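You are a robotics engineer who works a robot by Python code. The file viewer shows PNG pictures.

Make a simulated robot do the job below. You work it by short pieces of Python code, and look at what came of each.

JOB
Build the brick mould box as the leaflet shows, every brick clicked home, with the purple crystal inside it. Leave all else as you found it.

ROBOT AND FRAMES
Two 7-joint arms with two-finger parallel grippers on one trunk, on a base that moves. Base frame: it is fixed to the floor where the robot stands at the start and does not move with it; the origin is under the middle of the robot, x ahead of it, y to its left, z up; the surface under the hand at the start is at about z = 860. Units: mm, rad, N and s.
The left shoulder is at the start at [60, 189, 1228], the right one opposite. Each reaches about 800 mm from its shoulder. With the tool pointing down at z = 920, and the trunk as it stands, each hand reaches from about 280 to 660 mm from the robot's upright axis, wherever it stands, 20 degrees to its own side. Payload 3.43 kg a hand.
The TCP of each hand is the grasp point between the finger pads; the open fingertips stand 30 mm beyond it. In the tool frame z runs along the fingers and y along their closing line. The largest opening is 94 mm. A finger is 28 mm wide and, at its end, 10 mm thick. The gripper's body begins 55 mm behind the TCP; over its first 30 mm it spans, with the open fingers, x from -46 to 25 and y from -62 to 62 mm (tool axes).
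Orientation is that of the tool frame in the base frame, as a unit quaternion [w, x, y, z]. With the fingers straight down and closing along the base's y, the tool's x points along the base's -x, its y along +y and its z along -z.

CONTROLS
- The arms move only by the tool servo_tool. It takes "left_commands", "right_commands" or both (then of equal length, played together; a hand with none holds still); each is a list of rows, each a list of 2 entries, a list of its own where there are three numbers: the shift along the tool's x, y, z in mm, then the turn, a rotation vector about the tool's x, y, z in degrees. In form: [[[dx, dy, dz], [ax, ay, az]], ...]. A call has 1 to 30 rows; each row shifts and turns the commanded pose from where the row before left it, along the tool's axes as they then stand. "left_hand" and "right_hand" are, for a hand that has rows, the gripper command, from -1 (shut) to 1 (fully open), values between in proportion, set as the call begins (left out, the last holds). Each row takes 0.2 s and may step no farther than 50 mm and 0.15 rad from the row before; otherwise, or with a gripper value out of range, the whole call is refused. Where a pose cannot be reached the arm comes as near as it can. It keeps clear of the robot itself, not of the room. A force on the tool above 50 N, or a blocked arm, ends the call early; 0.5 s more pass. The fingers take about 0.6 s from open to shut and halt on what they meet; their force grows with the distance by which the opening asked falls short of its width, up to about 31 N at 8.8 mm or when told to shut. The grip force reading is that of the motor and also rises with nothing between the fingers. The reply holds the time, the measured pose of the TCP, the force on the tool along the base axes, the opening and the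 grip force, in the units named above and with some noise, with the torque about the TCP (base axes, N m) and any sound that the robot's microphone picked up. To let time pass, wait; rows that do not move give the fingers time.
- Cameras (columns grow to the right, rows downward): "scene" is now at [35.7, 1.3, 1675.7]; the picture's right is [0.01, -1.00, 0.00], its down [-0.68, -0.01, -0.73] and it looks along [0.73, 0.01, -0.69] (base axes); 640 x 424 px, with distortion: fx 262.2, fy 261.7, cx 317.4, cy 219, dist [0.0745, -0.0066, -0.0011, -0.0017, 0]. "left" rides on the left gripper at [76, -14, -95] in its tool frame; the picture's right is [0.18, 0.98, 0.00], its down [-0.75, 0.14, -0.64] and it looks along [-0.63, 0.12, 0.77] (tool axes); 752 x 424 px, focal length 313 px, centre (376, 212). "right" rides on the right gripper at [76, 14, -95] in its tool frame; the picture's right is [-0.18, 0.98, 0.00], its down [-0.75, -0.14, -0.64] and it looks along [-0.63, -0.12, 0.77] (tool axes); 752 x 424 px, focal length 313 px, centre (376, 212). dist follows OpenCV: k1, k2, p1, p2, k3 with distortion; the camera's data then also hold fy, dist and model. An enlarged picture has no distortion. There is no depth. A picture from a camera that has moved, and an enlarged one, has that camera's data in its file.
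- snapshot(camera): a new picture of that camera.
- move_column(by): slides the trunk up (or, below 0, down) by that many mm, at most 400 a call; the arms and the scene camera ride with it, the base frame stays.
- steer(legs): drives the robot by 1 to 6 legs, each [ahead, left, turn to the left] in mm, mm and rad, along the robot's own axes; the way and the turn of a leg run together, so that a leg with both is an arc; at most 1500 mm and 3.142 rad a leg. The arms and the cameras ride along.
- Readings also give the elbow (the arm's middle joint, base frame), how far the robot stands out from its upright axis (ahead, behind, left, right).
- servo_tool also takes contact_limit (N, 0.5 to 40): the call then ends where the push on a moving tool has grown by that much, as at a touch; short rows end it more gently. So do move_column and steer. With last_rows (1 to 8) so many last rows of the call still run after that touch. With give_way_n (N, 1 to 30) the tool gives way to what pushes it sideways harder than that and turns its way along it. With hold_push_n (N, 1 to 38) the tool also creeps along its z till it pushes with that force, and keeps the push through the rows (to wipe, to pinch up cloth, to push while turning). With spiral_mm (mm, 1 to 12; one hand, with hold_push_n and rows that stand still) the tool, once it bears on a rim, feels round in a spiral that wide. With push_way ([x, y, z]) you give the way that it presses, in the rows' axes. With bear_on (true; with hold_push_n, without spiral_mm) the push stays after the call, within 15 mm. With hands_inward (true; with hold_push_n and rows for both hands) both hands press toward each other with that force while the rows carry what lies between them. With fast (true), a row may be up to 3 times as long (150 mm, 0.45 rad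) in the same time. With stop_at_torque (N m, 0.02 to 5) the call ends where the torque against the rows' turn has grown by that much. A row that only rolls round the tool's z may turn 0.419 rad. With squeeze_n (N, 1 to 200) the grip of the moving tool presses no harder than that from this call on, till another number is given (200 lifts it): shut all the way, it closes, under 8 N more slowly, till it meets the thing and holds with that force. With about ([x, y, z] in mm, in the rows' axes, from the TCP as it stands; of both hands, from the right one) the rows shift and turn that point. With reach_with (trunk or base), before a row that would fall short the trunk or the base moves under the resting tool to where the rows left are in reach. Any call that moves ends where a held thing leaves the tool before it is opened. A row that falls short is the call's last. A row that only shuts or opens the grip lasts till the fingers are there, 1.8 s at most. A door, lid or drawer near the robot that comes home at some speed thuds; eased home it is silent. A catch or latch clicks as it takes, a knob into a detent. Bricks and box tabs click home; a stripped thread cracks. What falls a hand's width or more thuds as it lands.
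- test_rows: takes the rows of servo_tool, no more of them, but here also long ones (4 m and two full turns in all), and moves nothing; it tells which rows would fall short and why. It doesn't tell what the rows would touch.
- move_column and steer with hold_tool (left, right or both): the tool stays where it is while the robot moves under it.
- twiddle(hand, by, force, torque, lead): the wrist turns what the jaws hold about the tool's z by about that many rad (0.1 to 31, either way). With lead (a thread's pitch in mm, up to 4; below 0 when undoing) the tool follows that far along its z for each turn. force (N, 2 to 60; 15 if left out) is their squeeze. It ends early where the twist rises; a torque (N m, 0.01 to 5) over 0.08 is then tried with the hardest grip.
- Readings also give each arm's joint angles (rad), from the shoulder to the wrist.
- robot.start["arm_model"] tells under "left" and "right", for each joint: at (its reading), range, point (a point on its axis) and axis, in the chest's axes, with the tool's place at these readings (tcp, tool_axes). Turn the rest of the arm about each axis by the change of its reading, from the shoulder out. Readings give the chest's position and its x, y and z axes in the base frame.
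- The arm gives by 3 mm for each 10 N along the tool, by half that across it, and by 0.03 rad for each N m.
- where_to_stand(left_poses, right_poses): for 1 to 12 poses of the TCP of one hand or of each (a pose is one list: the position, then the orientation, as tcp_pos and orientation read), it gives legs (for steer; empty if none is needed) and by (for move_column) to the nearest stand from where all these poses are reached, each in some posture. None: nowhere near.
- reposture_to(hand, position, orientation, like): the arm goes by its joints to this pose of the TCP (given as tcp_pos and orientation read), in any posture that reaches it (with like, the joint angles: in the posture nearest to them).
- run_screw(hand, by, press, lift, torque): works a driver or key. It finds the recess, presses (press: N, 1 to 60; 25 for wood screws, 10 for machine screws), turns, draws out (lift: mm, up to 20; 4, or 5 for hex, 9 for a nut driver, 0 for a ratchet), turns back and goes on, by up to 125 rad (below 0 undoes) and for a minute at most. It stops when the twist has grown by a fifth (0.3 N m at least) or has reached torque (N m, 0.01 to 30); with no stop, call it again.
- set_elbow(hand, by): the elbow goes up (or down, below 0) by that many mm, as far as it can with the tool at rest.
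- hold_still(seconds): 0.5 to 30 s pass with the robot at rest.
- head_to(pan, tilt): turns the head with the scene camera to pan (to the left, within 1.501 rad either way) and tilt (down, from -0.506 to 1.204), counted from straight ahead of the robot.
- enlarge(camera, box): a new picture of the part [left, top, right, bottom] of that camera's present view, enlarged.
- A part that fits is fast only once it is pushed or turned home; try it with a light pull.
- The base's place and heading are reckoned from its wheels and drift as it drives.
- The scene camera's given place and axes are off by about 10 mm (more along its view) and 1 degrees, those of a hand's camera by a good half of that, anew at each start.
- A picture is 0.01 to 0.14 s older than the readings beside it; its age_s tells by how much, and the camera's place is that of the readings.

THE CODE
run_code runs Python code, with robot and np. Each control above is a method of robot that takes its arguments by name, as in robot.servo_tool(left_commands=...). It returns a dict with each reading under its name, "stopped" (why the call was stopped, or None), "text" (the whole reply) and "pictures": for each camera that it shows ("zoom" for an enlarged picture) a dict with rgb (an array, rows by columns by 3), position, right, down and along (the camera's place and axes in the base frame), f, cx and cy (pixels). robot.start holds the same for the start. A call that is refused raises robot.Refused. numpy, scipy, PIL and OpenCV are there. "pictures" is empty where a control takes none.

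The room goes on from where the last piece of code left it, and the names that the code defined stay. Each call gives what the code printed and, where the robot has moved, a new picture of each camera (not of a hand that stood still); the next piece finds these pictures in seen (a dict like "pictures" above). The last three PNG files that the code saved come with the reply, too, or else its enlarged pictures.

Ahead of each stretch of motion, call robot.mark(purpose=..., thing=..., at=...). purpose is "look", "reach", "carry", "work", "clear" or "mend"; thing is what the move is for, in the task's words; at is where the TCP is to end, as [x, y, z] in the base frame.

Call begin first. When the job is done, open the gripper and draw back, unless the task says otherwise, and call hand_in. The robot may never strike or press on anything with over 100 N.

Request:
begin()

```text
The code runs in /workdir/runs/start0.
clock: 0.0
left_tcp_pos: [420.0, 179.2, 1039.2]
left_orientation: [-0.001, -0.001, 1.0, 0.0]
left_wrist_force: [0.2, 0.1, 0.1]
left_ft_torque: [-0.01, 0.01, -0.02]
left_width: 93.9
left_grip_force: 0.1
left_joint angles: [-0.026, 0.393, 0.379, 1.857, 0.0, 0.513, 0.026]
left_elbow: [258.6, 184.0, 1464.7]
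right_tcp_pos: [308.1, -165.7, 1099.6]
right_orientation: [0.0, 0.0, 1.0, -0.001]
right_wrist_force: [0.6, -0.4, 0.0]
right_ft_torque: [0.01, -0.01, 0.04]
right_width: 93.9
right_grip_force: 0.0
right_joint angles: [-0.093, -0.086, 0.482, 2.206, 0.0, 0.541, 0.093]
right_elbow: [138.3, -181.9, 1519.7]
trunk travel left (down, up): [-800.0, 190.0]
robot x, y, heading: [1.1, -0.2, 0.001]
stands out: [466.0, 230.0, 256.0, 260.0]
chest position: [1.0, 0.7, 1226.9]
chest axes: [[1.0, 0.0, -0.0012], [0.0, 1.0, 0.0], [0.0012, 0.0, 1.0]]
head pan, tilt: [0.014, 0.754]
at 0 s; pictures: scene, right, left
```

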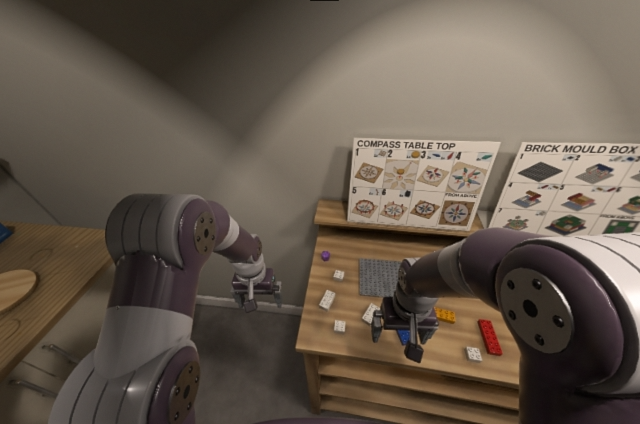

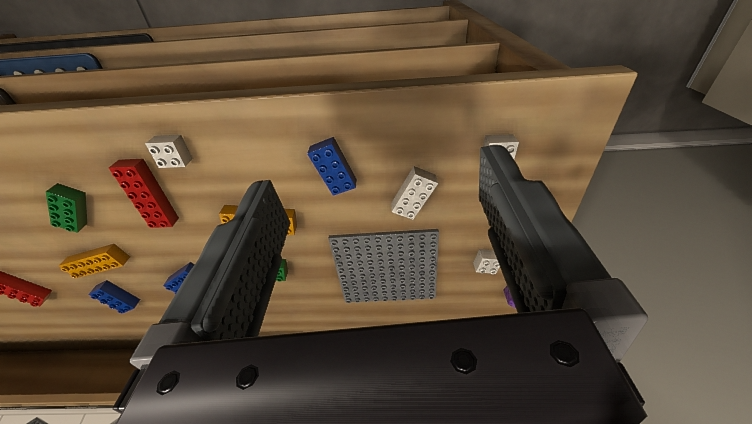

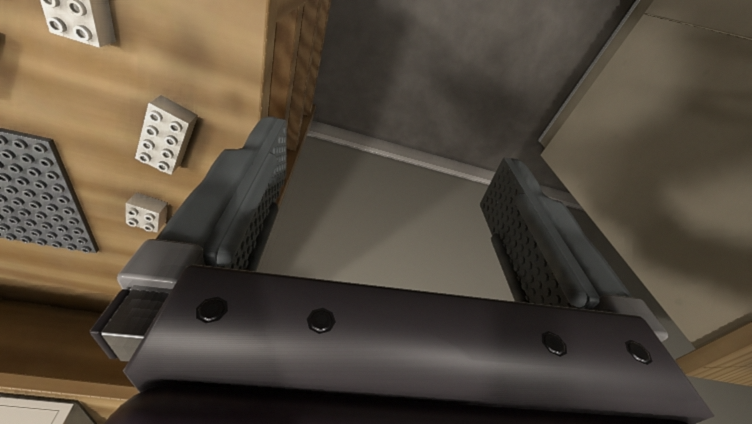

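```python
import json
print({k:(v if k not in('pictures','arm_model') else None) for k,v in robot.start.items()})
print(robot.start['arm_model'])
for k,p in robot.start['pictures'].items():
    print(k,{a:b for a,b in p.items() if a!='rgb'})
r=robot.enlarge(camera='scene',box=[480,130,640,240])
r=robot.enlarge(camera='scene',box=[300,230,520,380])
```

```text
{'stopped': None, 'text': 'clock: 0.0\nleft_tcp_pos: [420.0, 179.2, 1039.2]\nleft_orientation: [-0.001, -0.001, 1.0, 0.0]\nleft_wrist_force: [0.2, 0.1, 0.1]\nleft_ft_torque: [-0.01, 0.01, -0.02]\nleft_width: 93.9\nleft_grip_force: 0.1\nleft_joint angles: [-0.026, 0.393, 0.379, 1.857, 0.0, 0.513, 0.026]\nleft_elbow: [258.6, 184.0, 1464.7]\nright_tcp_pos: [308.1, -165.7, 1099.6]\nright_orientation: [0.0, 0.0, 1.0, -0.001]\nright_wrist_force: [0.6, -0.4, 0.0]\nright_ft_torque: [0.01, -0.01, 0.04]\nright_width: 93.9\nright_grip_force: 0.0\nright_joint angles: [-0.093, -0.086, 0.482, 2.206, 0.0, 0.541, 0.093]\nright_elbow: [138.3, -181.9, 1519.7]\ntrunk travel left (down, up): [-800.0, 190.0]\nrobot x, y, heading: [1.1, -0.2, 0.001]\nstands out: [466.0, 230.0, 256.0, 260.0]\nchest position: [1.0, 0.7, 1226.9]\nchest axes: [[1.0, 0.0, -0.0012], [0.0, 1.0, 0.0], [0.0012, 0.0, 1.0]]\nhead pan, tilt: [0.014, 0.754]', 'clock': 0.0, 'left_tcp_pos': [420.0, 179.2, 1039.2], 'left_orientation': [-0.001, -0.001, 1.0, 0.0], 'left_wrist_force': [0.2, 0.1, 0.1], 'left_ft_torque': [-0.01, 0.01, -0.02], 'left_width': 93.9, 'left_grip_force': 0.1, 'left_joint angles': [-0.026, 0.393, 0.379, 1.857, 0.0, 0.513, 0.026], 'left_elbow': [258.6, 184.0, 1464.7], 'right_tcp_pos': [308.1, -165.7, 1099.6], 'right_orientation': [0.0, 0.0, 1.0, -0.001], 'right_wrist_force': [0.6, -0.4, 0.0], 'right_ft_torque': [0.01, -0.01, 0.04], 'right_width': 93.9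, 'right_grip_force': 0.0, 'right_joint angles': [-0.093, -0.086, 0.482, 2.206, 0.0, 0.541, 0.093], 'right_elbow': [138.3, -181.9, 1519.7], 'trunk travel left (down, up)': [-800.0, 190.0], 'robot x, y, heading': [1.1, -0.2, 0.001], 'stands out': [466.0, 230.0, 256.0, 260.0], 'chest position': [1.0, 0.7, 1226.9], 'chest axes': [[1.0, 0.0, -0.0012], [0.0, 1.0, 0.0], [0.0012, 0.0, 1.0]], 'head pan, tilt': [0.014, 0.754], 'pictures': None, 'arm_model': None}
{'left': {'at': [-0.02653, 0.39252, 0.37891, 1.8579, -0.00017, 0.51243, 0.02653], 'range': [[-2.25147, 2.25147], [-0.31416, 2.70526], [-0.45379, 1.65806], [0.03491, 2.56563], [-2.86234, 2.86234], [-2.00713, 0.95993], [-3.00197, 3.00197]], 'point': [[58.7, 188.8, -99.5], [58.6, 188.8, 0.5], [119.1, 187.2, 147.2], [254.5, 183.6, 237.0], [327.2, 181.7, 178.7], [417.5, 179.3, 18.5], [417.6, 179.3, -51.5]], 'axis': [[-0.0012, 0.0, 1.0], [0.0265, 0.9996, 0.0001], [0.0265, 0.9996, 0.0001], [0.0265, 0.9996, 0.0001], [-0.4911, 0.013, 0.871], [0.0267, 0.9996, 0.0001], [-0.0012, -0.0001, 1.0]], 'slides': [False, False, False, False, False, False, False], 'tcp': [417.7, 179.3, -186.5], 'tool_axes': [[-1.0, 0.0001, -0.0012], [0.0001, 1.0, 0.0001], [0.0012, 0.0001, -1.0]]}, 'right': {'at': [-0.09233, -0.08622, 0.48136, 2.2061, -0.00035, 0.54018, 0.09268], 'range': [[-2.25147, 2.25147], [-0.31416, 2.70526], [-0.45379, 1.65806], [0.03491, 2.56563], [-2.86234, 2.86234], [-2.00713, 0.95993], [-3.00197, 3.00197]], 'point': [[58.7, -188.9, -99.5], [58.6, -188.9, 0.5], [44.8, -190.1, 158.6], [137.3, -181.5, 291.9], [211.3, -174.7, 235.6], [305.7, -166.0, 78.0], [305.8, -166.0, 8.0]], 'axis': [[0.0012, 0.0, -1.0], [-0.0922, 0.9957, -0.0001], [-0.0922, 0.9957, -0.0001], [-0.0922, 0.9957, -0.0001], [0.5132, 0.0474, -0.857], [-0.0925, 0.9957, -0.0003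], [0.0012, -0.0002, -1.0]], 'slides': [False, False, False, False, False, False, False], 'tcp': [306.0, -166.0, -127.0], 'tool_axes': [[-1.0, 0.0001, -0.0012], [0.0001, 1.0, -0.0002], [0.0012, -0.0002, -1.0]]}}
scene {'position': array([3.5700e+01, 1.3000e+00, 1.6757e+03]), 'right': array([ 0.0135, -0.9999,  0.    ]), 'down': array([-0.6849, -0.0092, -0.7285]), 'along': array([ 0.7285,  0.0098, -0.685 ]), 'f': 262.2, 'cx': 317.4, 'cy': 219.0, 'fy': 261.7, 'dist': array([ 0.0745, -0.0066, -0.0011, -0.0017,  0.    ]), 'model': 'radial', 'age_s': 0.115}
right {'position': array([ 230.9, -152.9, 1193.3]), 'right': array([0.1824, 0.9832, 0.    ]), 'down': array([ 0.7537, -0.1398,  0.6421]), 'along': array([ 0.6314, -0.1171, -0.7666]), 'f': 312.7, 'cx': 376.0, 'cy': 212.0, 'age_s': 0.098}
left {'position': array([ 344.2,  165.4, 1135.8]), 'right': array([-1.834e-01,  9.830e-01,  4.000e-04]), 'down': array([0.7551, 0.1407, 0.6404]), 'along': array([ 0.6295,  0.1178, -0.768 ]), 'f': 312.7, 'cx': 376.0, 'cy': 212.0, 'age_s': 0.101}
at 0 s; pictures: 002_zoom.png, 003_zoom.png
```

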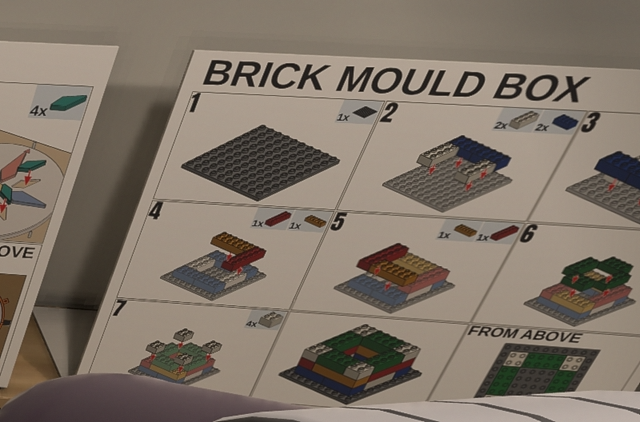

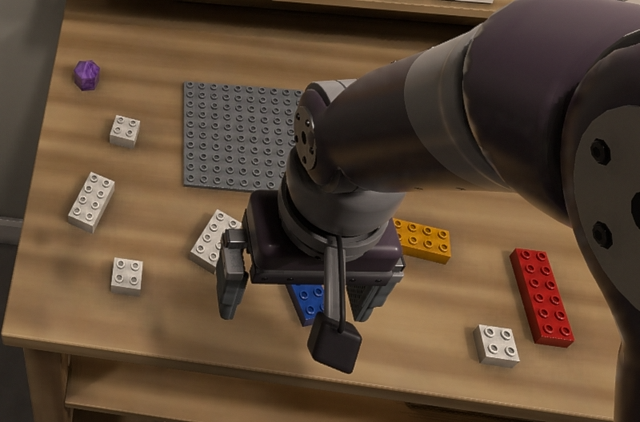

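```python
import cv2
from PIL import Image
from scipy.spatial.transform import Rotation as Rot
def ray(p,u,v):
    if 'dist' in p and p.get('dist') is not None:
        K=np.array([[p['f'],0,p['cx']],[0,p.get('fy',p['f']),p['cy']],[0,0,1]])
        x,y=cv2.undistortPoints(np.array([[[u,v]]],float),K,np.array(p['dist'],float))[0,0]
    else:
        x=(u-p['cx'])/p['f']; y=(v-p['cy'])/p.get('fy',p['f'])
    d=np.array(p['along'])+x*np.array(p['right'])+y*np.array(p['down'])
    return d/np.linalg.norm(d)
def hit(p,u,v,z):
    d=ray(p,u,v); o=np.array(p['position'],float)
    return o+d*(z-o[2])/d[2]
def proj(p,P):
    P=np.atleast_2d(np.array(P,float))-np.array(p['position'])
    c=np.stack([P@np.array(p['right']),P@np.array(p['down']),P@np.array(p['along'])],1)
    if 'dist' in p and p.get('dist') is not None:
        K=np.array([[p['f'],0,p['cx']],[0,p.get('fy',p['f']),p['cy']],[0,0,1]])
        return cv2.projectPoints(c,np.zeros(3),np.zeros(3),K,np.array(p['dist'],float))[0][:,0]
    return np.stack([p['cx']+p['f']*c[:,0]/c[:,2],p['cy']+p.get('fy',p['f'])*c[:,1]/c[:,2]],1)
S=robot.start['pictures']
for n,(u,v) in dict(corner=(296,348),front=(519,385),back=(318,236),crystal=(325,257),pl1=(359,259),pl2=(360,295)).items():
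    print(n,hit(S['scene'],u,v,860).round())
for n,(u,v) in dict(corner=(637,72),front=(0,112),pl1=(328,235),pl2=(438,229),pl3=(436,298),pl4=(346,302),red=(20,290),green=(66,207)).items():
    print(n,hit(S['right'],u,v,860).round())
robot.mark(purpose='look',thing='brick mould box leaflet',at=[308,-166,1100])
r=robot.head_to(pan=-0.65,tilt=0.65)
print(r['text'])
```

```text
corner [346.  68. 860.]
front [ 273. -525.  860.]
back [798.   9. 860.]
crystal [685. -20. 860.]
pl1 [ 677. -152.  860.]
pl2 [ 521. -139.  860.]
corner [372.  89. 860.]
front [ 290. -583.  860.]
pl1 [ 536. -282.  860.]
pl2 [ 554. -121.  860.]
pl3 [ 724. -134.  860.]
pl4 [ 707. -297.  860.]
red [ 567. -852.  860.]
green [ 419. -620.  860.]
clock: 1.4
left_tcp_pos: [420.2, 179.3, 1039.3]
left_orientation: [-0.001, -0.001, 1.0, 0.0]
left_wrist_force: [0.3, 0.3, 0.1]
left_ft_torque: [0.01, 0.0, -0.01]
left_width: 93.9
left_grip_force: 0.1
left_joint angles: [-0.026, 0.393, 0.379, 1.857, 0.0, 0.515, 0.026]
left_elbow: [258.6, 184.0, 1464.7]
right_tcp_pos: [308.4, -165.7, 1099.8]
right_orientation: [0.0, 0.0, 1.0, -0.001]
right_wrist_force: [-0.7, 0.3, -0.2]
right_ft_torque: [-0.01, 0.02, 0.0]
right_width: 93.9
right_grip_force: 0.1
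right_joint angles: [-0.093, -0.086, 0.48, 2.204, 0.0, 0.543, 0.093]
right_elbow: [139.6, -180.4, 1518.3]
trunk travel left (down, up): [-800.0, 190.0]
robot x, y, heading: [1.1, -0.2, 0.001]
stands out: [467.0, 230.0, 256.0, 260.0]
chest position: [1.1, 0.7, 1226.9]
chest axes: [[1.0, 0.0, -0.0012], [0.0, 1.0, 0.0], [0.0012, 0.0, 1.0]]
head pan, tilt: [-0.648, 0.651]
at 1 s; pictures: scene
```

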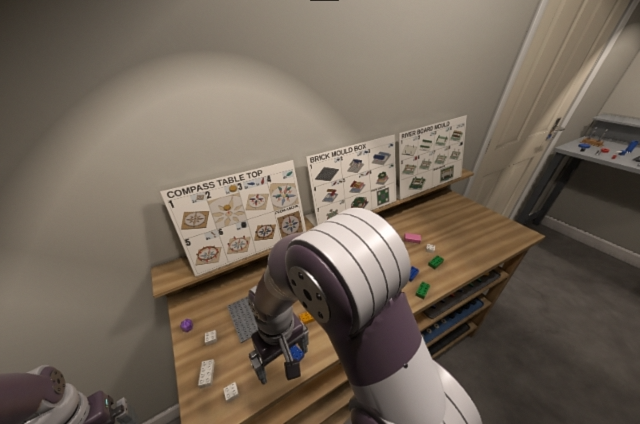

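```python
r=robot.enlarge(camera='scene',box=[298,130,408,220])
r=robot.enlarge(camera='scene',box=[380,200,480,310])
r=robot.enlarge(camera='scene',box=[390,105,480,205])
```

```text
at 1 s; pictures: 006_zoom.png, 007_zoom.png, 008_zoom.png
```

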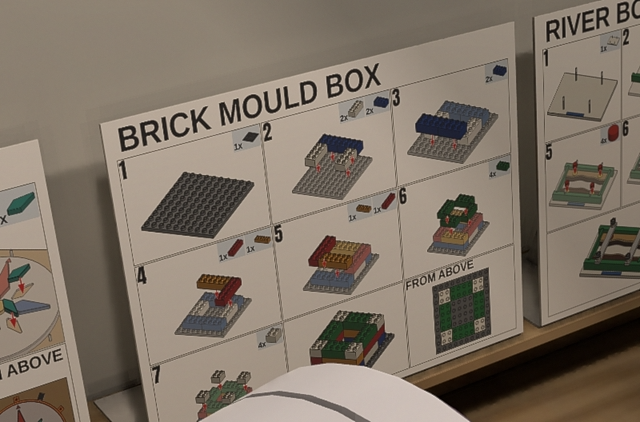

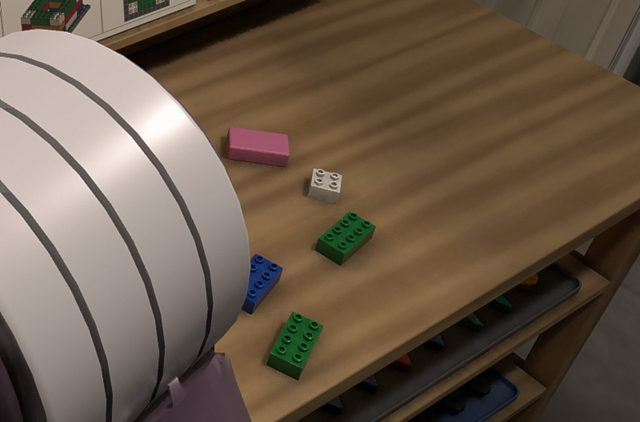

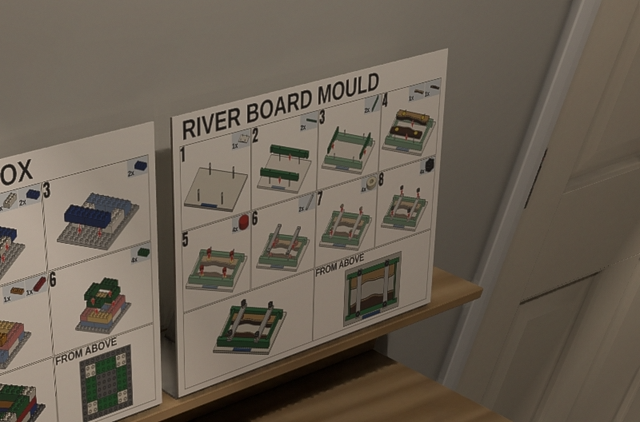

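```python
r=robot.enlarge(camera='scene',box=[338,140,392,176])
r=robot.enlarge(camera='scene',box=[318,168,372,204])
r=robot.enlarge(camera='scene',box=[345,168,399,210])
print({a:b for a,b in r['pictures']['zoom'].items() if a!='rgb'}, r['pictures']['zoom']['rgb'].shape)
```

```text
{'position': array([  20.8,  -59.6, 1685.7]), 'right': array([-6.035e-01, -7.974e-01,  7.000e-04]), 'down': array([-0.4837,  0.3654, -0.7953]), 'along': array([ 0.6339, -0.4803, -0.6062]), 'f': 2639.2, 'cx': -227.1, 'cy': 512.5, 'age_s': 0.09} (422, 640, 3)
at 1 s; pictures: 009_zoom.png, 010_zoom.png, 011_zoom.png
```

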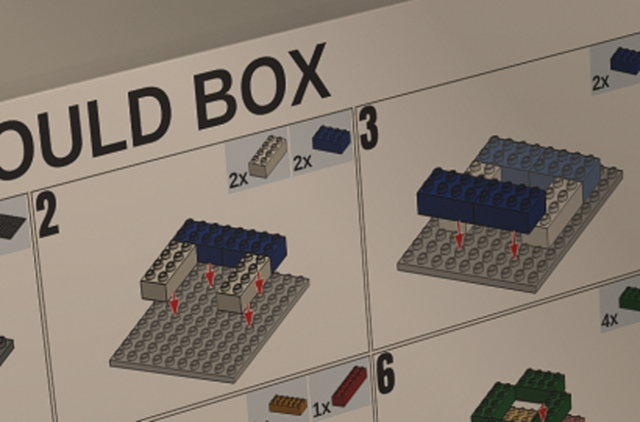

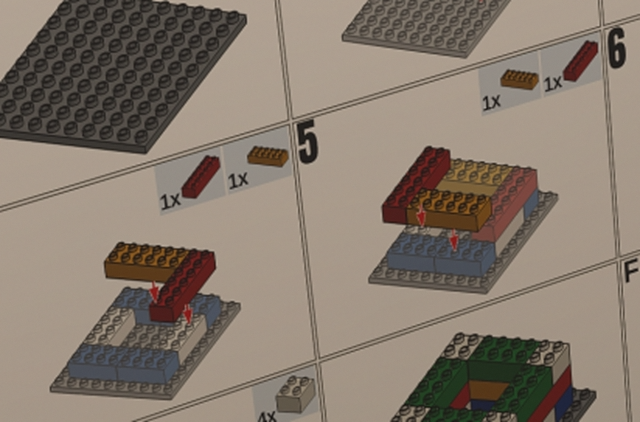

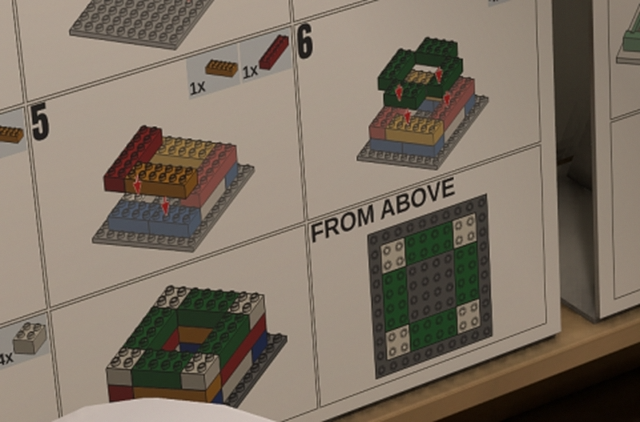

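```python
sc2=robot.snapshot(camera='scene')['pictures']['scene']
print('scene1')
for n,(u,v) in dict(crystal=(325,256),w22a=(339,274),w24a=(327,298),w22b=(339,325),w24b=(371,312),blue1=(403,336),or1=(440,313),red1=(489,336),w22c=(474,352)).items():
    print(n,hit(S['scene'],u,v,880).round())
print('right')
for n,(u,v) in dict(w22a=(487,267),w22b=(503,150),w24b=(414,196),blue1=(331,169),or1=(256,222),red1=(142,196),w22c=(166,155),gr1=(64,211),or2=(90,265),blue2=(111,299),red2=(12,293),blue3=(180,280),gr2=(275,272)).items():
    print(n,hit(S['right'],u,v,880).round())
print('scene2')
for n,(u,v) in dict(crystal=(186,324),w22a=(209,336),w24a=(205,372),w22b=(230,390),pink=(413,237),w22d=(431,246),gr3=(436,261),blue4=(413,273),gr4=(423,289)).items():
    print(n,hit(sc2,u,v,880).round())
for n,(u,v) in dict(fr=(543,237),br=(465,198),f1=(420,310)).items():
    print(n,hit(sc2,u,v,860).round())
r=robot.enlarge(camera='right',box=[0,110,330,330])
r=robot.enlarge(camera='right',box=[300,110,560,330])
```

```text
scene1
crystal [674. -19. 880.]
w22a [592. -69. 880.]
w24a [497. -25. 880.]
w22b [406. -60. 880.]
w24b [ 450. -164.  880.]
blue1 [ 378. -248.  880.]
or1 [ 453. -380.  880.]
red1 [ 387. -497.  880.]
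w22c [ 341. -435.  880.]
right
w22a [628. -54. 880.]
w22b [426. -44. 880.]
w24b [ 472. -149.  880.]
blue1 [ 415. -241.  880.]
or1 [ 477. -362.  880.]
red1 [ 410. -484.  880.]
w22c [ 363. -419.  880.]
gr1 [ 413. -600.  880.]
or2 [ 513. -648.  880.]
blue2 [ 597. -680.  880.]
red2 [ 552. -830.  880.]
blue3 [ 571. -535.  880.]
gr2 [ 580. -378.  880.]
scene2
crystal [670. -15. 880.]
w22a [583. -60. 880.]
w24a [486. -17. 880.]
w22b [400. -55. 880.]
pink [ 488. -967.  880.]
w22d [ 403. -979.  880.]
gr3 [ 338. -916.  880.]
blue4 [ 353. -787.  880.]
gr4 [ 284. -752.  880.]
fr [  151. -1456.   860.]
br [  535. -1501.   860.]
f1 [ 243. -683.  860.]
at 1 s; pictures: 013_zoom.png, 014_zoom.png
```

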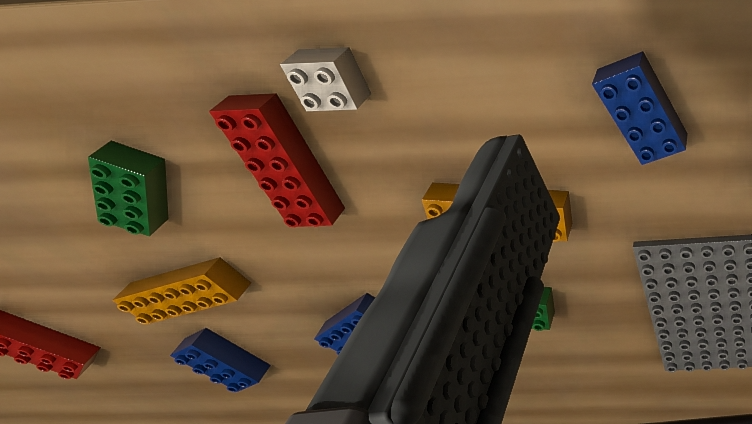

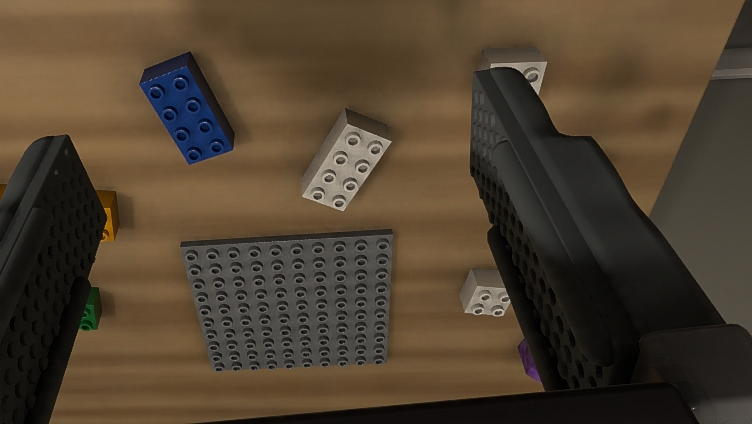

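```python
def Rdown(yaw):
    # tool pointing down; yaw=0: start orientation (camera toward the robot)
    return Rot.from_euler('z',yaw,degrees=True).as_matrix()@np.array([[-1,0,0],[0,1,0],[0,0,-1.]])
def quat(Rm):
    q=Rot.from_matrix(Rm).as_quat(); return [float(q[3]),float(q[0]),float(q[1]),float(q[2])]
def Rq(q): return Rot.from_quat([q[1],q[2],q[3],q[0]]).as_matrix()
def pose(p,yaw): return [float(a) for a in p]+quat(Rdown(yaw))
pl=[pose([678,-213,905],-6),pose([678,-213,990],-6),pose([635,-160,905],84),pose([625,-256,905],-96)]
for kw in [dict(right_poses=pl),dict(left_poses=pl),dict(left_poses=pl,right_poses=pl),dict(right_poses=pl+[pose([597,-680,900],0)]),dict(left_poses=pl,right_poses=[pose([597,-680,900],0),pose([430,-970,900],0)]),dict(right_poses=[pose([850,-213,905],-6)])]:
    try:
        r=robot.where_to_stand(**kw); print(list(kw),r['text'])
    except Exception as e: print(e)
r=robot.enlarge(camera='right',box=[320,220,450,310])
zpl=r['pictures']['zoom']
```

```text
['right_poses'] legs: [[300.0, 300.0, 0.0]]
by: 0.0
['left_poses'] legs: [[75.0, 0.0, 0.0], [0.0, 0.0, -1.571]]
by: 0.0
['left_poses', 'right_poses'] legs: None
by: None
['right_poses'] legs: [[0.0, -300.0, 0.0], [0.0, 0.0, 1.047]]
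by: 0.0
['left_poses', 'right_poses'] legs: None
by: None
['right_poses'] legs: [[450.0, 300.0, 0.0]]
by: -100.0
at 1 s; pictures: scene, 021_zoom.png
```

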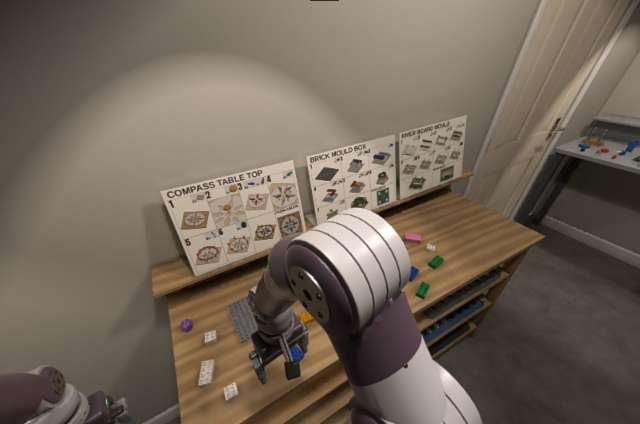

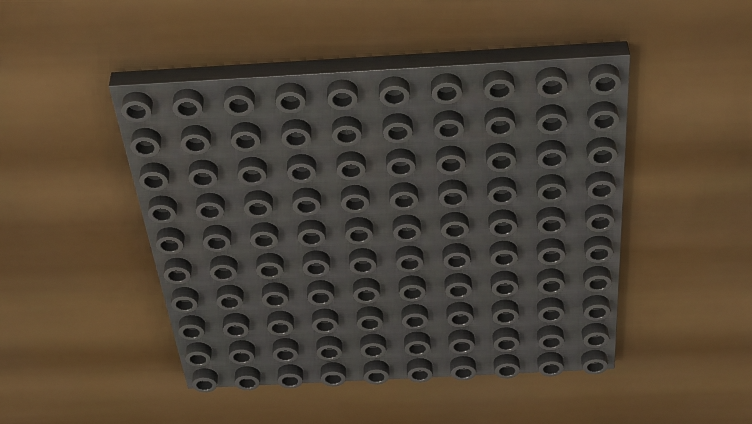

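```python
from scipy.optimize import least_squares
from scipy import ndimage as ndi
PITCH=16.0
def Kof(p): return np.array([[p['f'],0,p['cx']],[0,p.get('fy',p['f']),p['cy']],[0,0,1.]])
def camT(p):
    Rm=np.stack([p['right'],p['down'],p['along']],1).astype(float)
    U,_,Vt=np.linalg.svd(Rm); T=np.eye(4); T[:3,:3]=U@Vt; T[:3,3]=p['position']; return T
def mkT(Rm,t):
    T=np.eye(4); T[:3,:3]=Rm; T[:3,3]=t; return T
def vT(v): return mkT(Rot.from_rotvec(v[3:6]).as_matrix(),v[:3])
def Tv(T): return np.r_[T[:3,3],Rot.from_matrix(T[:3,:3]).as_rotvec()]
def yT(x,y,z,yaw): return mkT(Rot.from_euler('z',yaw,degrees=True).as_matrix(),[x,y,z])
inv=np.linalg.inv
def app(T,P): P=np.asarray(P,float); return P@T[:3,:3].T+T[:3,3]
def pj(K,Tco,P):
    c=app(Tco,P); return c[...,:2]/c[...,2:3]*[K[0,0],K[1,1]]+[K[0,2],K[1,2]]
def studs(nx,ny,z=0):
    return np.array([[(i-(nx-1)/2)*PITCH,(j-(ny-1)/2)*PITCH,z] for i in range(nx) for j in range(ny)])
def rectify(p,Tco,x0,x1,y0,y1,z=0,res=0.1):
    xs=np.arange(x0,x1+1e-6,res); ys=np.arange(y0,y1+1e-6,res)
    X,Y=np.meshgrid(xs,ys); uv=pj(Kof(p),Tco,np.stack([X,Y,np.full_like(X,z)],-1)).astype(np.float32)
    return cv2.remap(p['rgb'],uv[...,0],uv[...,1],cv2.INTER_CUBIC)
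obj=np.array([[-72,-72,0],[-72,72,0],[72,-72,0],[72,72,0.]]); img=np.array([[135,109],[604,83],[204,384],[596,366.]])
ok,rv,tv=cv2.solvePnP(obj,img,Kof(zpl),None,flags=cv2.SOLVEPNP_IPPE)
Tco=vT(np.r_[tv.ravel(),rv.ravel()]); Tw=camT(zpl)@Tco
print(Tw.round(3), Rot.from_matrix(Tw[:3,:3]).as_euler('xyz',degrees=True)); print(pj(Kof(zpl),Tco,obj)-img)
im=rectify(zpl,Tco,-90,-30,-32,32,0,0.1)
Image.fromarray(np.clip(im*2.0,0,255).astype(np.uint8)).save('a.png')
```

```text
[[ 9.96000e-01  8.90000e-02 -9.00000e-03  6.19734e+02]
 [-8.90000e-02  9.96000e-01 -1.20000e-02 -2.07776e+02]
 [ 8.00000e-03  1.30000e-02  1.00000e+00  8.74892e+02]
 [ 0.00000e+00  0.00000e+00  0.00000e+00  1.00000e+00]] [ 0.73053114 -0.47245278 -5.11929257]
[[-0.2813083   0.52293188]
 [ 0.42480287 -0.51093363]
 [ 0.28079729 -0.36717635]
 [-0.39993447  0.35427718]]
at 1 s; pictures: a.png
```

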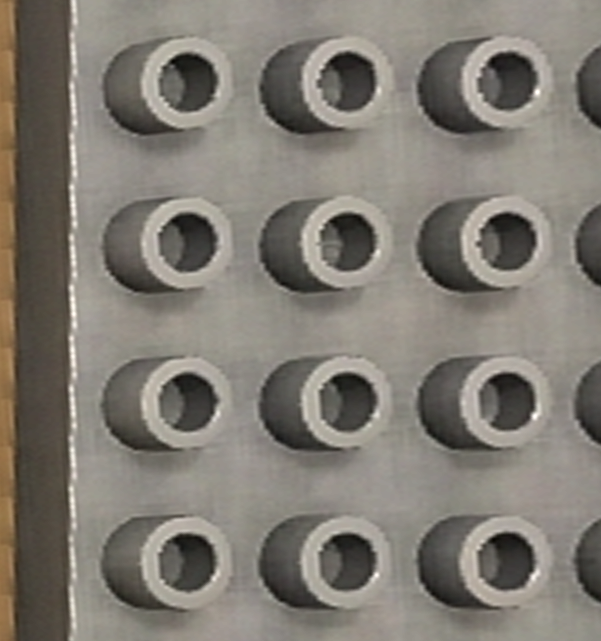

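```python
RI,RO=3.0,4.7
def gray_of(p,ch=None):
    a=p['rgb'].astype(np.float32)
    return np.log(a.sum(2)/3+12) if ch is None else np.log(a[...,ch]+12)
ANG=np.linspace(0,2*np.pi,48,endpoint=False)
def stud_meas(g,K,Tco,c,search=2.0,res=0.1,ri=RI,ro=RO):
    # centre of one stud top, searched in its own plane; returns offset, score
    h=search+ro+0.8; xs=np.arange(-h,h+1e-6,res); X,Y=np.meshgrid(xs,xs)
    P=np.stack([X+c[0],Y+c[1],np.full_like(X,c[2])],-1)
    if app(Tco,c)[2]<20: return None
    uv=pj(K,Tco,P).astype(np.float32)
    u0=pj(K,Tco,np.array(c)+ro*np.stack([np.cos(ANG),np.sin(ANG),0*ANG],1))
    if u0[:,0].min()<1 or u0[:,1].min()<1 or u0[:,0].max()>g.shape[1]-2 or u0[:,1].max()>g.shape[0]-2: return None
    im=cv2.remap(g,uv[...,0],uv[...,1],cv2.INTER_CUBIC,borderMode=cv2.BORDER_REPLICATE)
    im=cv2.GaussianBlur(im,(0,0),0.2/res)
    gx=cv2.Sobel(im,cv2.CV_32F,1,0,ksize=3)/8/res; gy=cv2.Sobel(im,cv2.CV_32F,0,1,ksize=3)/8/res
    m=np.hypot(gx,gy)+1e-6; w=m/(m+0.25)
    c2=w*(gx*gx-gy*gy)/m**2; s2=w*2*gx*gy/m**2
    n=int(round((ro+0.7)/res)); a=np.arange(-n,n+1)*res; A,B=np.meshgrid(a,a); rr=np.hypot(A,B)+1e-6
    k=np.exp(-(rr-ri)**2/(2*0.15**2))/ri+np.exp(-(rr-ro)**2/(2*0.15**2))/ro; k/=k.sum()
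    sc=cv2.matchTemplate(c2.astype(np.float32),(k*(A*A-B*B)/rr**2).astype(np.float32),cv2.TM_CCORR)+cv2.matchTemplate(s2.astype(np.float32),(k*2*A*B/rr**2).astype(np.float32),cv2.TM_CCORR)
    j,i=np.unravel_index(sc.argmax(),sc.shape)
    if not(0<j<sc.shape[0]-1 and 0<i<sc.shape[1]-1): return None
    fx=0.5*(sc[j,i-1]-sc[j,i+1])/(sc[j,i-1]-2*sc[j,i]+sc[j,i+1]); fy=0.5*(sc[j-1,i]-sc[j+1,i])/(sc[j-1,i]-2*sc[j,i]+sc[j+1,i])
    return np.array([xs[i+n]+fx*res,xs[j+n]+fy*res]),float(sc[j,i])
def meas(p,Tco,pts,search=2.0,thr=0.25):
    g=gray_of(p); K=Kof(p); out=[]
    for c in pts:
        m=stud_meas(g,K,Tco,c,search)
        if m is None or m[1]<thr: continue
        uv=pj(K,Tco,np.array(c)+[m[0][0],m[0][1],0])
        out.append([c[0],c[1],c[2],(uv[0]-K[0,2])/K[0,0],(uv[1]-K[1,2])/K[1,1],m[1]])
    return np.array(out).reshape(-1,6)
def resid(Tco,M):
    c=app(Tco,M[:,:3]); return ((c[:,:2]/c[:,2:3]-M[:,3:5])*c[:,2:3]).ravel()
def pnp(Tco,M):
    s=least_squares(lambda v:resid(Tco@vT(v),M),np.zeros(6),loss='soft_l1',f_scale=0.1,x_scale=[1,1,1,.01,.01,.01])
    return Tco@vT(s.x),np.sqrt(np.mean(s.fun**2))
PL=studs(10,10)
for it in range(2):
    M=meas(zpl,Tco,PL,1.5); Tco,e=pnp(Tco,M); print(len(M),e,M[:,5].min(),M[:,5].mean())
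Tw=camT(zpl)@Tco; print(Tw[:3,3], Rot.from_matrix(Tw[:3,:3]).as_euler('xyz',degrees=True))
M0=M; Tco0=Tco
AM=robot.start['arm_model']
def fk(h,q):
    m=AM[h]; T=np.eye(4)
    for i in range(7):
        ax=np.array(m['axis'][i]); ax=ax/np.linalg.norm(ax); Rm=Rot.from_rotvec(ax*(q[i]-m['at'][i])).as_matrix(); pt=np.array(m['point'][i])
        T=T@mkT(Rm,pt-Rm@pt)
    return T@mkT(np.array(m['tool_axes']).T,m['tcp'])
for d in [540,560,580,600,620,640,660,680,700,720]:
    for h,y in (('right',-189),):
        r=robot.where_to_stand(right_poses=[pose([d,y,905],0),pose([d,y,990],0)]); print(d,r['text'].replace('\n',' '))
```

```text
100 0.019153373775398934 0.4943050146102905 0.5751526650786399
100 0.018464005311694297 0.4975792169570923 0.5796712052822113
[ 620.48287888 -207.86021714  874.6858462 ] [ 0.44521331 -0.36963634 -5.29999615]
540 legs: [[75.0, 0.0, 0.0]] by: 0.0
560 legs: [[75.0, 0.0, 0.0]] by: 0.0
580 legs: [[75.0, 0.0, 0.0]] by: 0.0
600 legs: [[75.0, 0.0, 0.0]] by: 0.0
620 legs: [[75.0, 0.0, 0.0]] by: -100.0
640 legs: [[225.0, 300.0, 0.0]] by: 0.0
660 legs: [[300.0, 300.0, 0.0]] by: 0.0
680 legs: [[300.0, 300.0, 0.0]] by: 0.0
700 legs: [[300.0, 300.0, 0.0]] by: 0.0
720 legs: [[300.0, 300.0, 0.0]] by: -100.0
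at 1 s; pictures: scene
```

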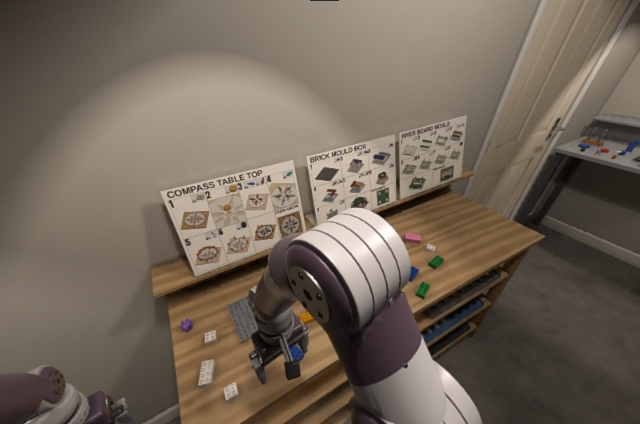

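```python
last=robot.start
def cur(h,r=None):
    r=r or last
    return mkT(Rq(r[h+'_orientation']),r[h+'_tcp_pos'])
def row(Ta,Tb):
    D=inv(Ta)@Tb
    return [[float(x) for x in D[:3,3]],[float(x) for x in Rot.from_matrix(D[:3,:3]).as_rotvec(degrees=True)]]
T0=cur('right')
for z in [905,990]:
    Ts=[T0]+[mkT(Rdown(0),[d,-189,z]) for d in range(500,681,20)]
    r=robot.test_rows(right_commands=[row(a,b) for a,b in zip(Ts[:-1],Ts[1:])]); print(z,r['text'])
def ik(h,Tc,q0=None):
    m=AM[h]; rg=np.array(m['range']); q0=np.array(m['at']) if q0 is None else np.array(q0)
    def f(q):
        D=inv(Tc)@fk(h,q); return np.r_[D[:3,3],200*Rot.from_matrix(D[:3,:3]).as_rotvec()]
    s=least_squares(f,np.clip(q0,rg[:,0]+1e-3,rg[:,1]-1e-3),bounds=(rg[:,0],rg[:,1]),max_nfev=60); return s.x,np.linalg.norm(s.fun)
for z in [905,990]:
    for d in range(560,661,20):
        q,e=ik('right',mkT(Rdown(0),[d-1,-189,z-1227])); print(z,d,q.round(2),round(e,1))
```

```text
905 right hand would fall short: row 8, 9, 10 (row 8: joint 6 at its end (1 is at the shoulder); short by 17.0 mm and 0.0 rad; no clear posture reaches the last pose from here; it does with the base 100.0 mm ahead and 0.0 to the left; it does with the tool turned by [0.0, -0.524, 0.0] rad about the base axes; with reach_with the robot looks for a place from which the rows are in reach)
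990 right hand would fall short: row 7, 8, 9, 10 (row 7: joint 6 at its end (1 is at the shoulder); short by 10.0 mm and 0.0 rad; no clear posture reaches the last pose from here; it does with the base 100.0 mm ahead and 0.0 to the left; it does with the tool turned by [0.0, -0.524, 0.0] rad about the base axes; with reach_with the robot looks for a place from which the rows are in reach)
905 560 [ 0.    1.15  0.15  1.18  0.    0.66 -0.  ] 0.0
905 580 [ 0.    1.36 -0.17  1.23  0.    0.72 -0.  ] 0.0
905 600 [ 0.    1.46 -0.25  1.11  0.    0.82 -0.  ] 0.0
905 620 [ 0.    1.52 -0.2   0.87  0.    0.94 -0.  ] 0.0
905 640 [ 0.    1.57 -0.21  0.78  0.    0.96 -0.  ] 9.2
905 660 [ 0.    1.61 -0.21  0.71  0.    0.96 -0.  ] 20.1
990 560 [ 0.    0.99  0.06  1.32  0.    0.77 -0.  ] 0.0
990 580 [ 0.    1.03  0.11  1.13 -0.    0.88 -0.  ] 2.4
990 600 [ 0.    1.05  0.21  0.92  0.    0.96 -0.  ] 0.0
990 620 [ 0.    1.29 -0.21  1.08  0.    0.96 -0.  ] 5.2
990 640 [ 0.    1.33 -0.21  1.    0.    0.96 -0.  ] 14.3
990 660 [ 0.    1.37 -0.21  0.93  0.    0.96 -0.  ] 23.7
at 1 s; pictures: scene
```

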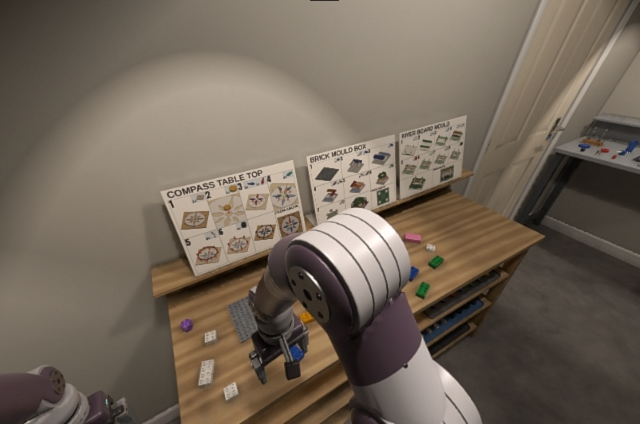

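```python
a=hit(S['right'],637,72,865); b=hit(S['right'],0,112,865); print(a,b)
ey=(a-b)[:2]; ey/=np.linalg.norm(ey); ex=np.array([ey[1],-ey[0]]); print(ex,np.degrees(np.arctan2(ex[1],ex[0])), a[:2]@ex)
for y in [150,75,0,-75,-150,-225,-300,-375,-450,-600]:
    out=[]
    for d in [560,600,640]:
        r=robot.where_to_stand(right_poses=[pose([d,y-189,905],0)],left_poses=[pose([d,y+189,905],0)])
        L=r.get('legs')
        out.append((L,r.get('by'),None if not L else round(float((a[:2]-np.array(L[0][:2]))@ex))))
    print(y,out)
```

```text
[369.87271991  85.71801462 865.        ] [ 288.67586963 -576.68359782  865.        ]
[ 0.99257075 -0.12166881] -6.988424391644253 356.6956348868718
150 [([[75.0, 0.0, 0.0]], 0.0, 282), ([[75.0, 75.0, 0.0]], -100.0, 291), ([[150.0, 300.0, 0.0]], 0.0, 244)]
75 [([[75.0, 0.0, 0.0]], 0.0, 282), ([[75.0, 0.0, 0.0]], -100.0, 282), ([[225.0, 300.0, 0.0]], 0.0, 170)]
0 [([[75.0, 0.0, 0.0]], 0.0, 282), ([[75.0, 0.0, 0.0]], -100.0, 282), ([[225.0, 300.0, 0.0]], -100.0, 170)]
-75 [([[75.0, 0.0, 0.0]], 0.0, 282), ([[75.0, 0.0, 0.0]], -100.0, 282), ([[450.0, 375.0, 0.0]], -100.0, -44)]
-150 [([[75.0, 0.0, 0.0]], 0.0, 282), ([[75.0, -75.0, 0.0]], -100.0, 273), ([[450.0, 300.0, 0.0]], -100.0, -53)]
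-225 [([[75.0, -75.0, 0.0]], 0.0, 273), ([[75.0, -150.0, 0.0]], -100.0, 264), ([[75.0, -150.0, 0.0]], -100.0, 264)]
-300 [([[75.0, -150.0, 0.0]], 0.0, 264), ([[75.0, -150.0, 0.0]], -100.0, 264), ([[75.0, -150.0, 0.0]], -100.0, 264)]
-375 [([[75.0, -150.0, 0.0]], -100.0, 264), ([[75.0, -150.0, 0.0]], -100.0, 264), (None, None, None)]
-450 [([[0.0, -450.0, 0.0]], -100.0, 302), ([[0.0, -450.0, 0.0]], -100.0, 302), (None, None, None)]
-600 [([[0.0, -600.0, 0.0]], -100.0, 284), ([[0.0, -600.0, 0.0]], -100.0, 284), (None, None, None)]
at 1 s; pictures: scene
```

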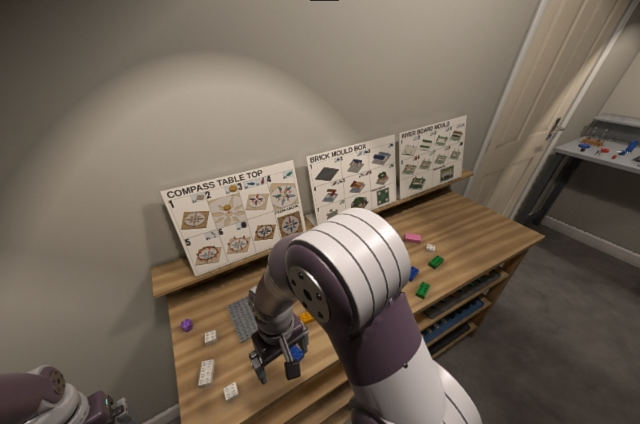

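```python
C0=a[:2].copy()
def tb(d,l): return C0+ex*d+ey*l
for l in [-300,-400,-500,-600,-700,-800]:
  for d in [340,380,410,440]:
    p=tb(d,l)
    r=robot.where_to_stand(right_poses=[pose([p[0],p[1],905],0),pose([*tb(d-60,l-200),905],0)])
    L=r.get('legs')
    print(l,d,L,r.get('by'),None if not L else round(float((C0-np.array(L[0][:2]))@ex)))
```

```text
-300 340 [[0.0, -150.0, 0.0], [0.0, 0.0, 1.047]] -100.0 338
-300 380 [[75.0, -225.0, 0.0], [0.0, 0.0, 1.571]] 0.0 255
-300 410 [[75.0, -300.0, 0.0], [0.0, 0.0, 1.571]] -100.0 246
-300 440 [[75.0, -300.0, 0.0], [0.0, 0.0, 1.571]] -100.0 246
-400 340 [[75.0, -150.0, 0.0]] -100.0 264
-400 380 [[0.0, -300.0, 0.0], [0.0, 0.0, 1.047]] -100.0 320
-400 410 [[75.0, -375.0, 0.0], [0.0, 0.0, 1.571]] 0.0 237
-400 440 [[75.0, -375.0, 0.0], [0.0, 0.0, 1.571]] -100.0 237
-500 340 [[0.0, -300.0, 0.0], [0.0, 0.0, 0.524]] -100.0 320
-500 380 [[0.0, -375.0, 0.0], [0.0, 0.0, 1.047]] -100.0 311
-500 410 [[0.0, -450.0, 0.0], [0.0, 0.0, 1.047]] -100.0 302
-500 440 None None None
-600 340 [[0.0, -450.0, 0.0], [0.0, 0.0, 1.047]] 0.0 302
-600 380 [[0.0, -450.0, 0.0], [0.0, 0.0, 1.047]] -100.0 302
-600 410 [[0.0, -525.0, 0.0], [0.0, 0.0, 1.047]] -100.0 293
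-600 440 [[0.0, -525.0, 0.0], [0.0, 0.0, 1.047]] -100.0 293
-700 340 [[0.0, -525.0, 0.0], [0.0, 0.0, 1.047]] 0.0 293
-700 380 [[0.0, -525.0, 0.0], [0.0, 0.0, 1.047]] -100.0 293
-700 410 [[0.0, -600.0, 0.0], [0.0, 0.0, 1.047]] -100.0 284
-700 440 [[0.0, -600.0, 0.0], [0.0, 0.0, 1.047]] -100.0 284
-800 340 [[0.0, -525.0, 0.0], [0.0, 0.0, 0.262]] -100.0 293
-800 380 [[0.0, -600.0, 0.0], [0.0, 0.0, 1.047]] -100.0 284
-800 410 [[0.0, -600.0, 0.0], [0.0, 0.0, 1.047]] -100.0 284
-800 440 [[0.0, -825.0, 0.0], [0.0, 0.0, 1.571]] -100.0 256
at 1 s; pictures: scene
```

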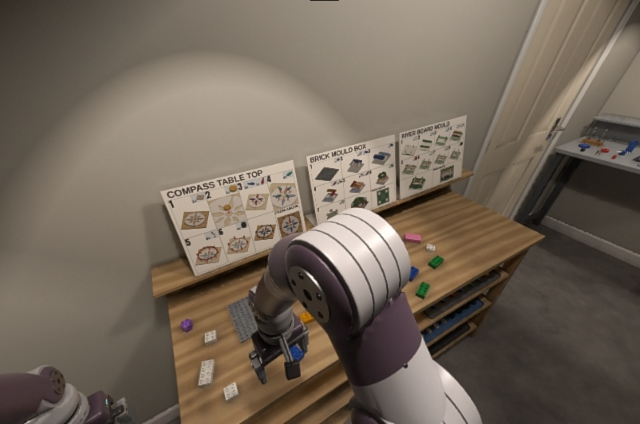

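```python
zc=robot.enlarge(camera='scene',box=[166,310,226,350])['pictures']['zoom']
zf=robot.enlarge(camera='scene',box=[235,330,325,390])['pictures']['zoom']
zr=robot.enlarge(camera='right',box=[440,130,660,340])['pictures']['zoom']
print(zc['f'],zf['f'],zr['f'],zr['rgb'].shape)
```

```text
2797.8 1900.6 631.5 (424, 752, 3)
at 1 s; pictures: 093_zoom.png, 094_zoom.png, 095_zoom.png
```

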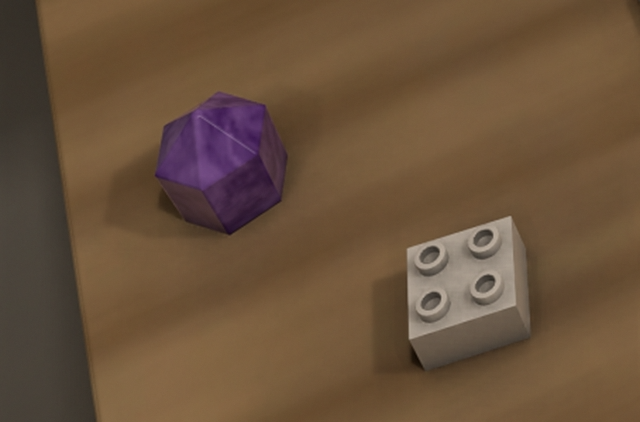

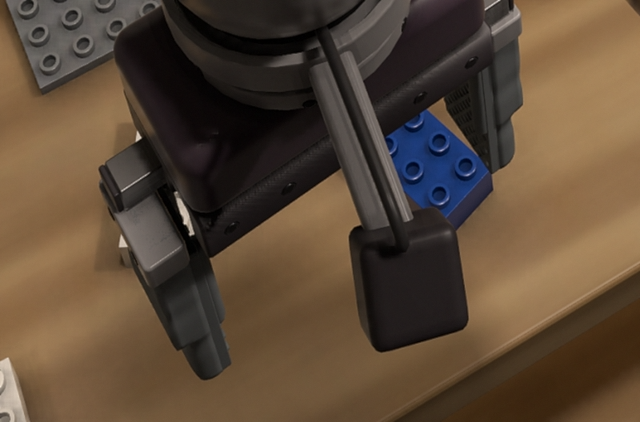

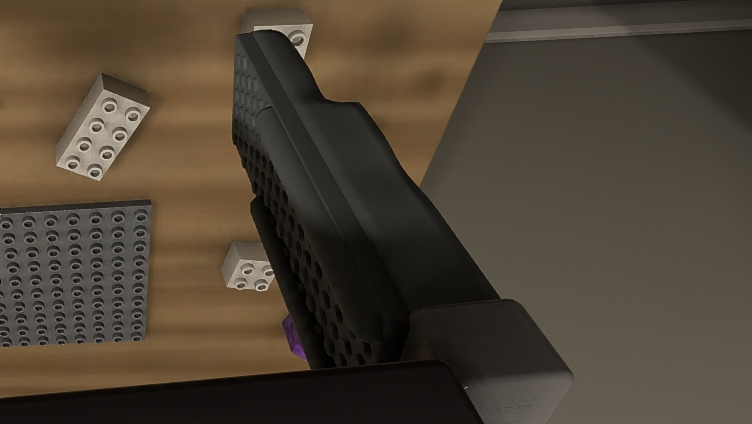

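```python
Tt0=cur('right',robot.start); Xn=inv(Tt0)@camT(S['right']); print(Xn.round(4))
zr2=robot.enlarge(camera='right',box=[110,150,330,360])['pictures']['zoom']
def rect_gen(p,Tco,f,us,vs):
    U,V=np.meshgrid(us,vs); uv=pj(Kof(p),Tco,f(U,V)).astype(np.float32)
    return cv2.remap(p['rgb'],uv[...,0],uv[...,1],cv2.INTER_CUBIC)
outs=[]
for p,s in ((zr,1),(zr2,-1)):
    us=np.arange(35,85,0.125)*s; vs=np.arange(-55,40,0.125)
    im=rect_gen(p,inv(Xn),lambda U,V:np.stack([np.full_like(U,14),U,V],-1),us,vs)
    im=np.clip((im/255.)**0.6*255*1.3,0,255).astype(np.uint8).copy()
    for y in range(37,85,10): cv2.line(im,(int((y-35)*8),0),(int((y-35)*8),760),(255,0,0),1)
    for z in range(-50,40,10): cv2.line(im,(0,int((z+55)*8)),(400,int((z+55)*8)),(255,255,0) if z in(0,30) else (0,120,255),1)
    outs.append(im)
Image.fromarray(np.hstack(outs)).save('a.png')
```

```text
[[-1.82400e-01 -7.53700e-01 -6.31400e-01  7.72000e+01]
 [ 9.83200e-01 -1.41100e-01 -1.15600e-01  1.26126e+01]
 [-2.00000e-03 -6.41900e-01  7.66800e-01 -9.37254e+01]
 [ 0.00000e+00  0.00000e+00  0.00000e+00  1.00000e+00]]
at 1 s; pictures: a.png
```

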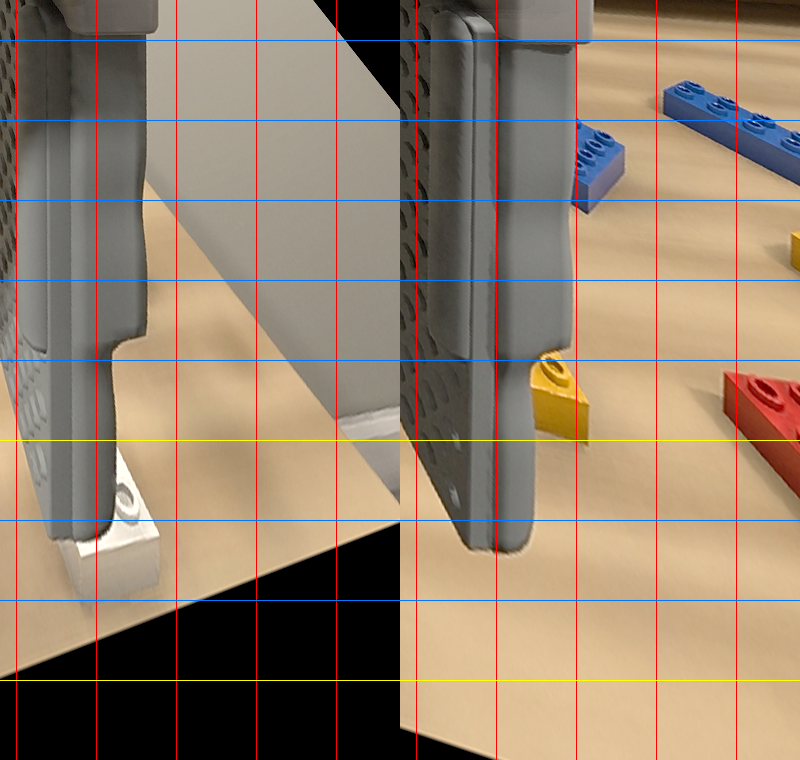

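```python
za=robot.enlarge(camera='right',box=[430,140,572,220])['pictures']['zoom']
zb=robot.enlarge(camera='right',box=[200,172,342,252])['pictures']['zoom']
for n,p in (('a',za),('b',zb)):
    Image.fromarray(np.clip((p['rgb']/255.)**0.55*255*1.3,0,255).astype(np.uint8)).save(n+'.png')
```

```text
at 1 s; pictures: a.png, b.png
```

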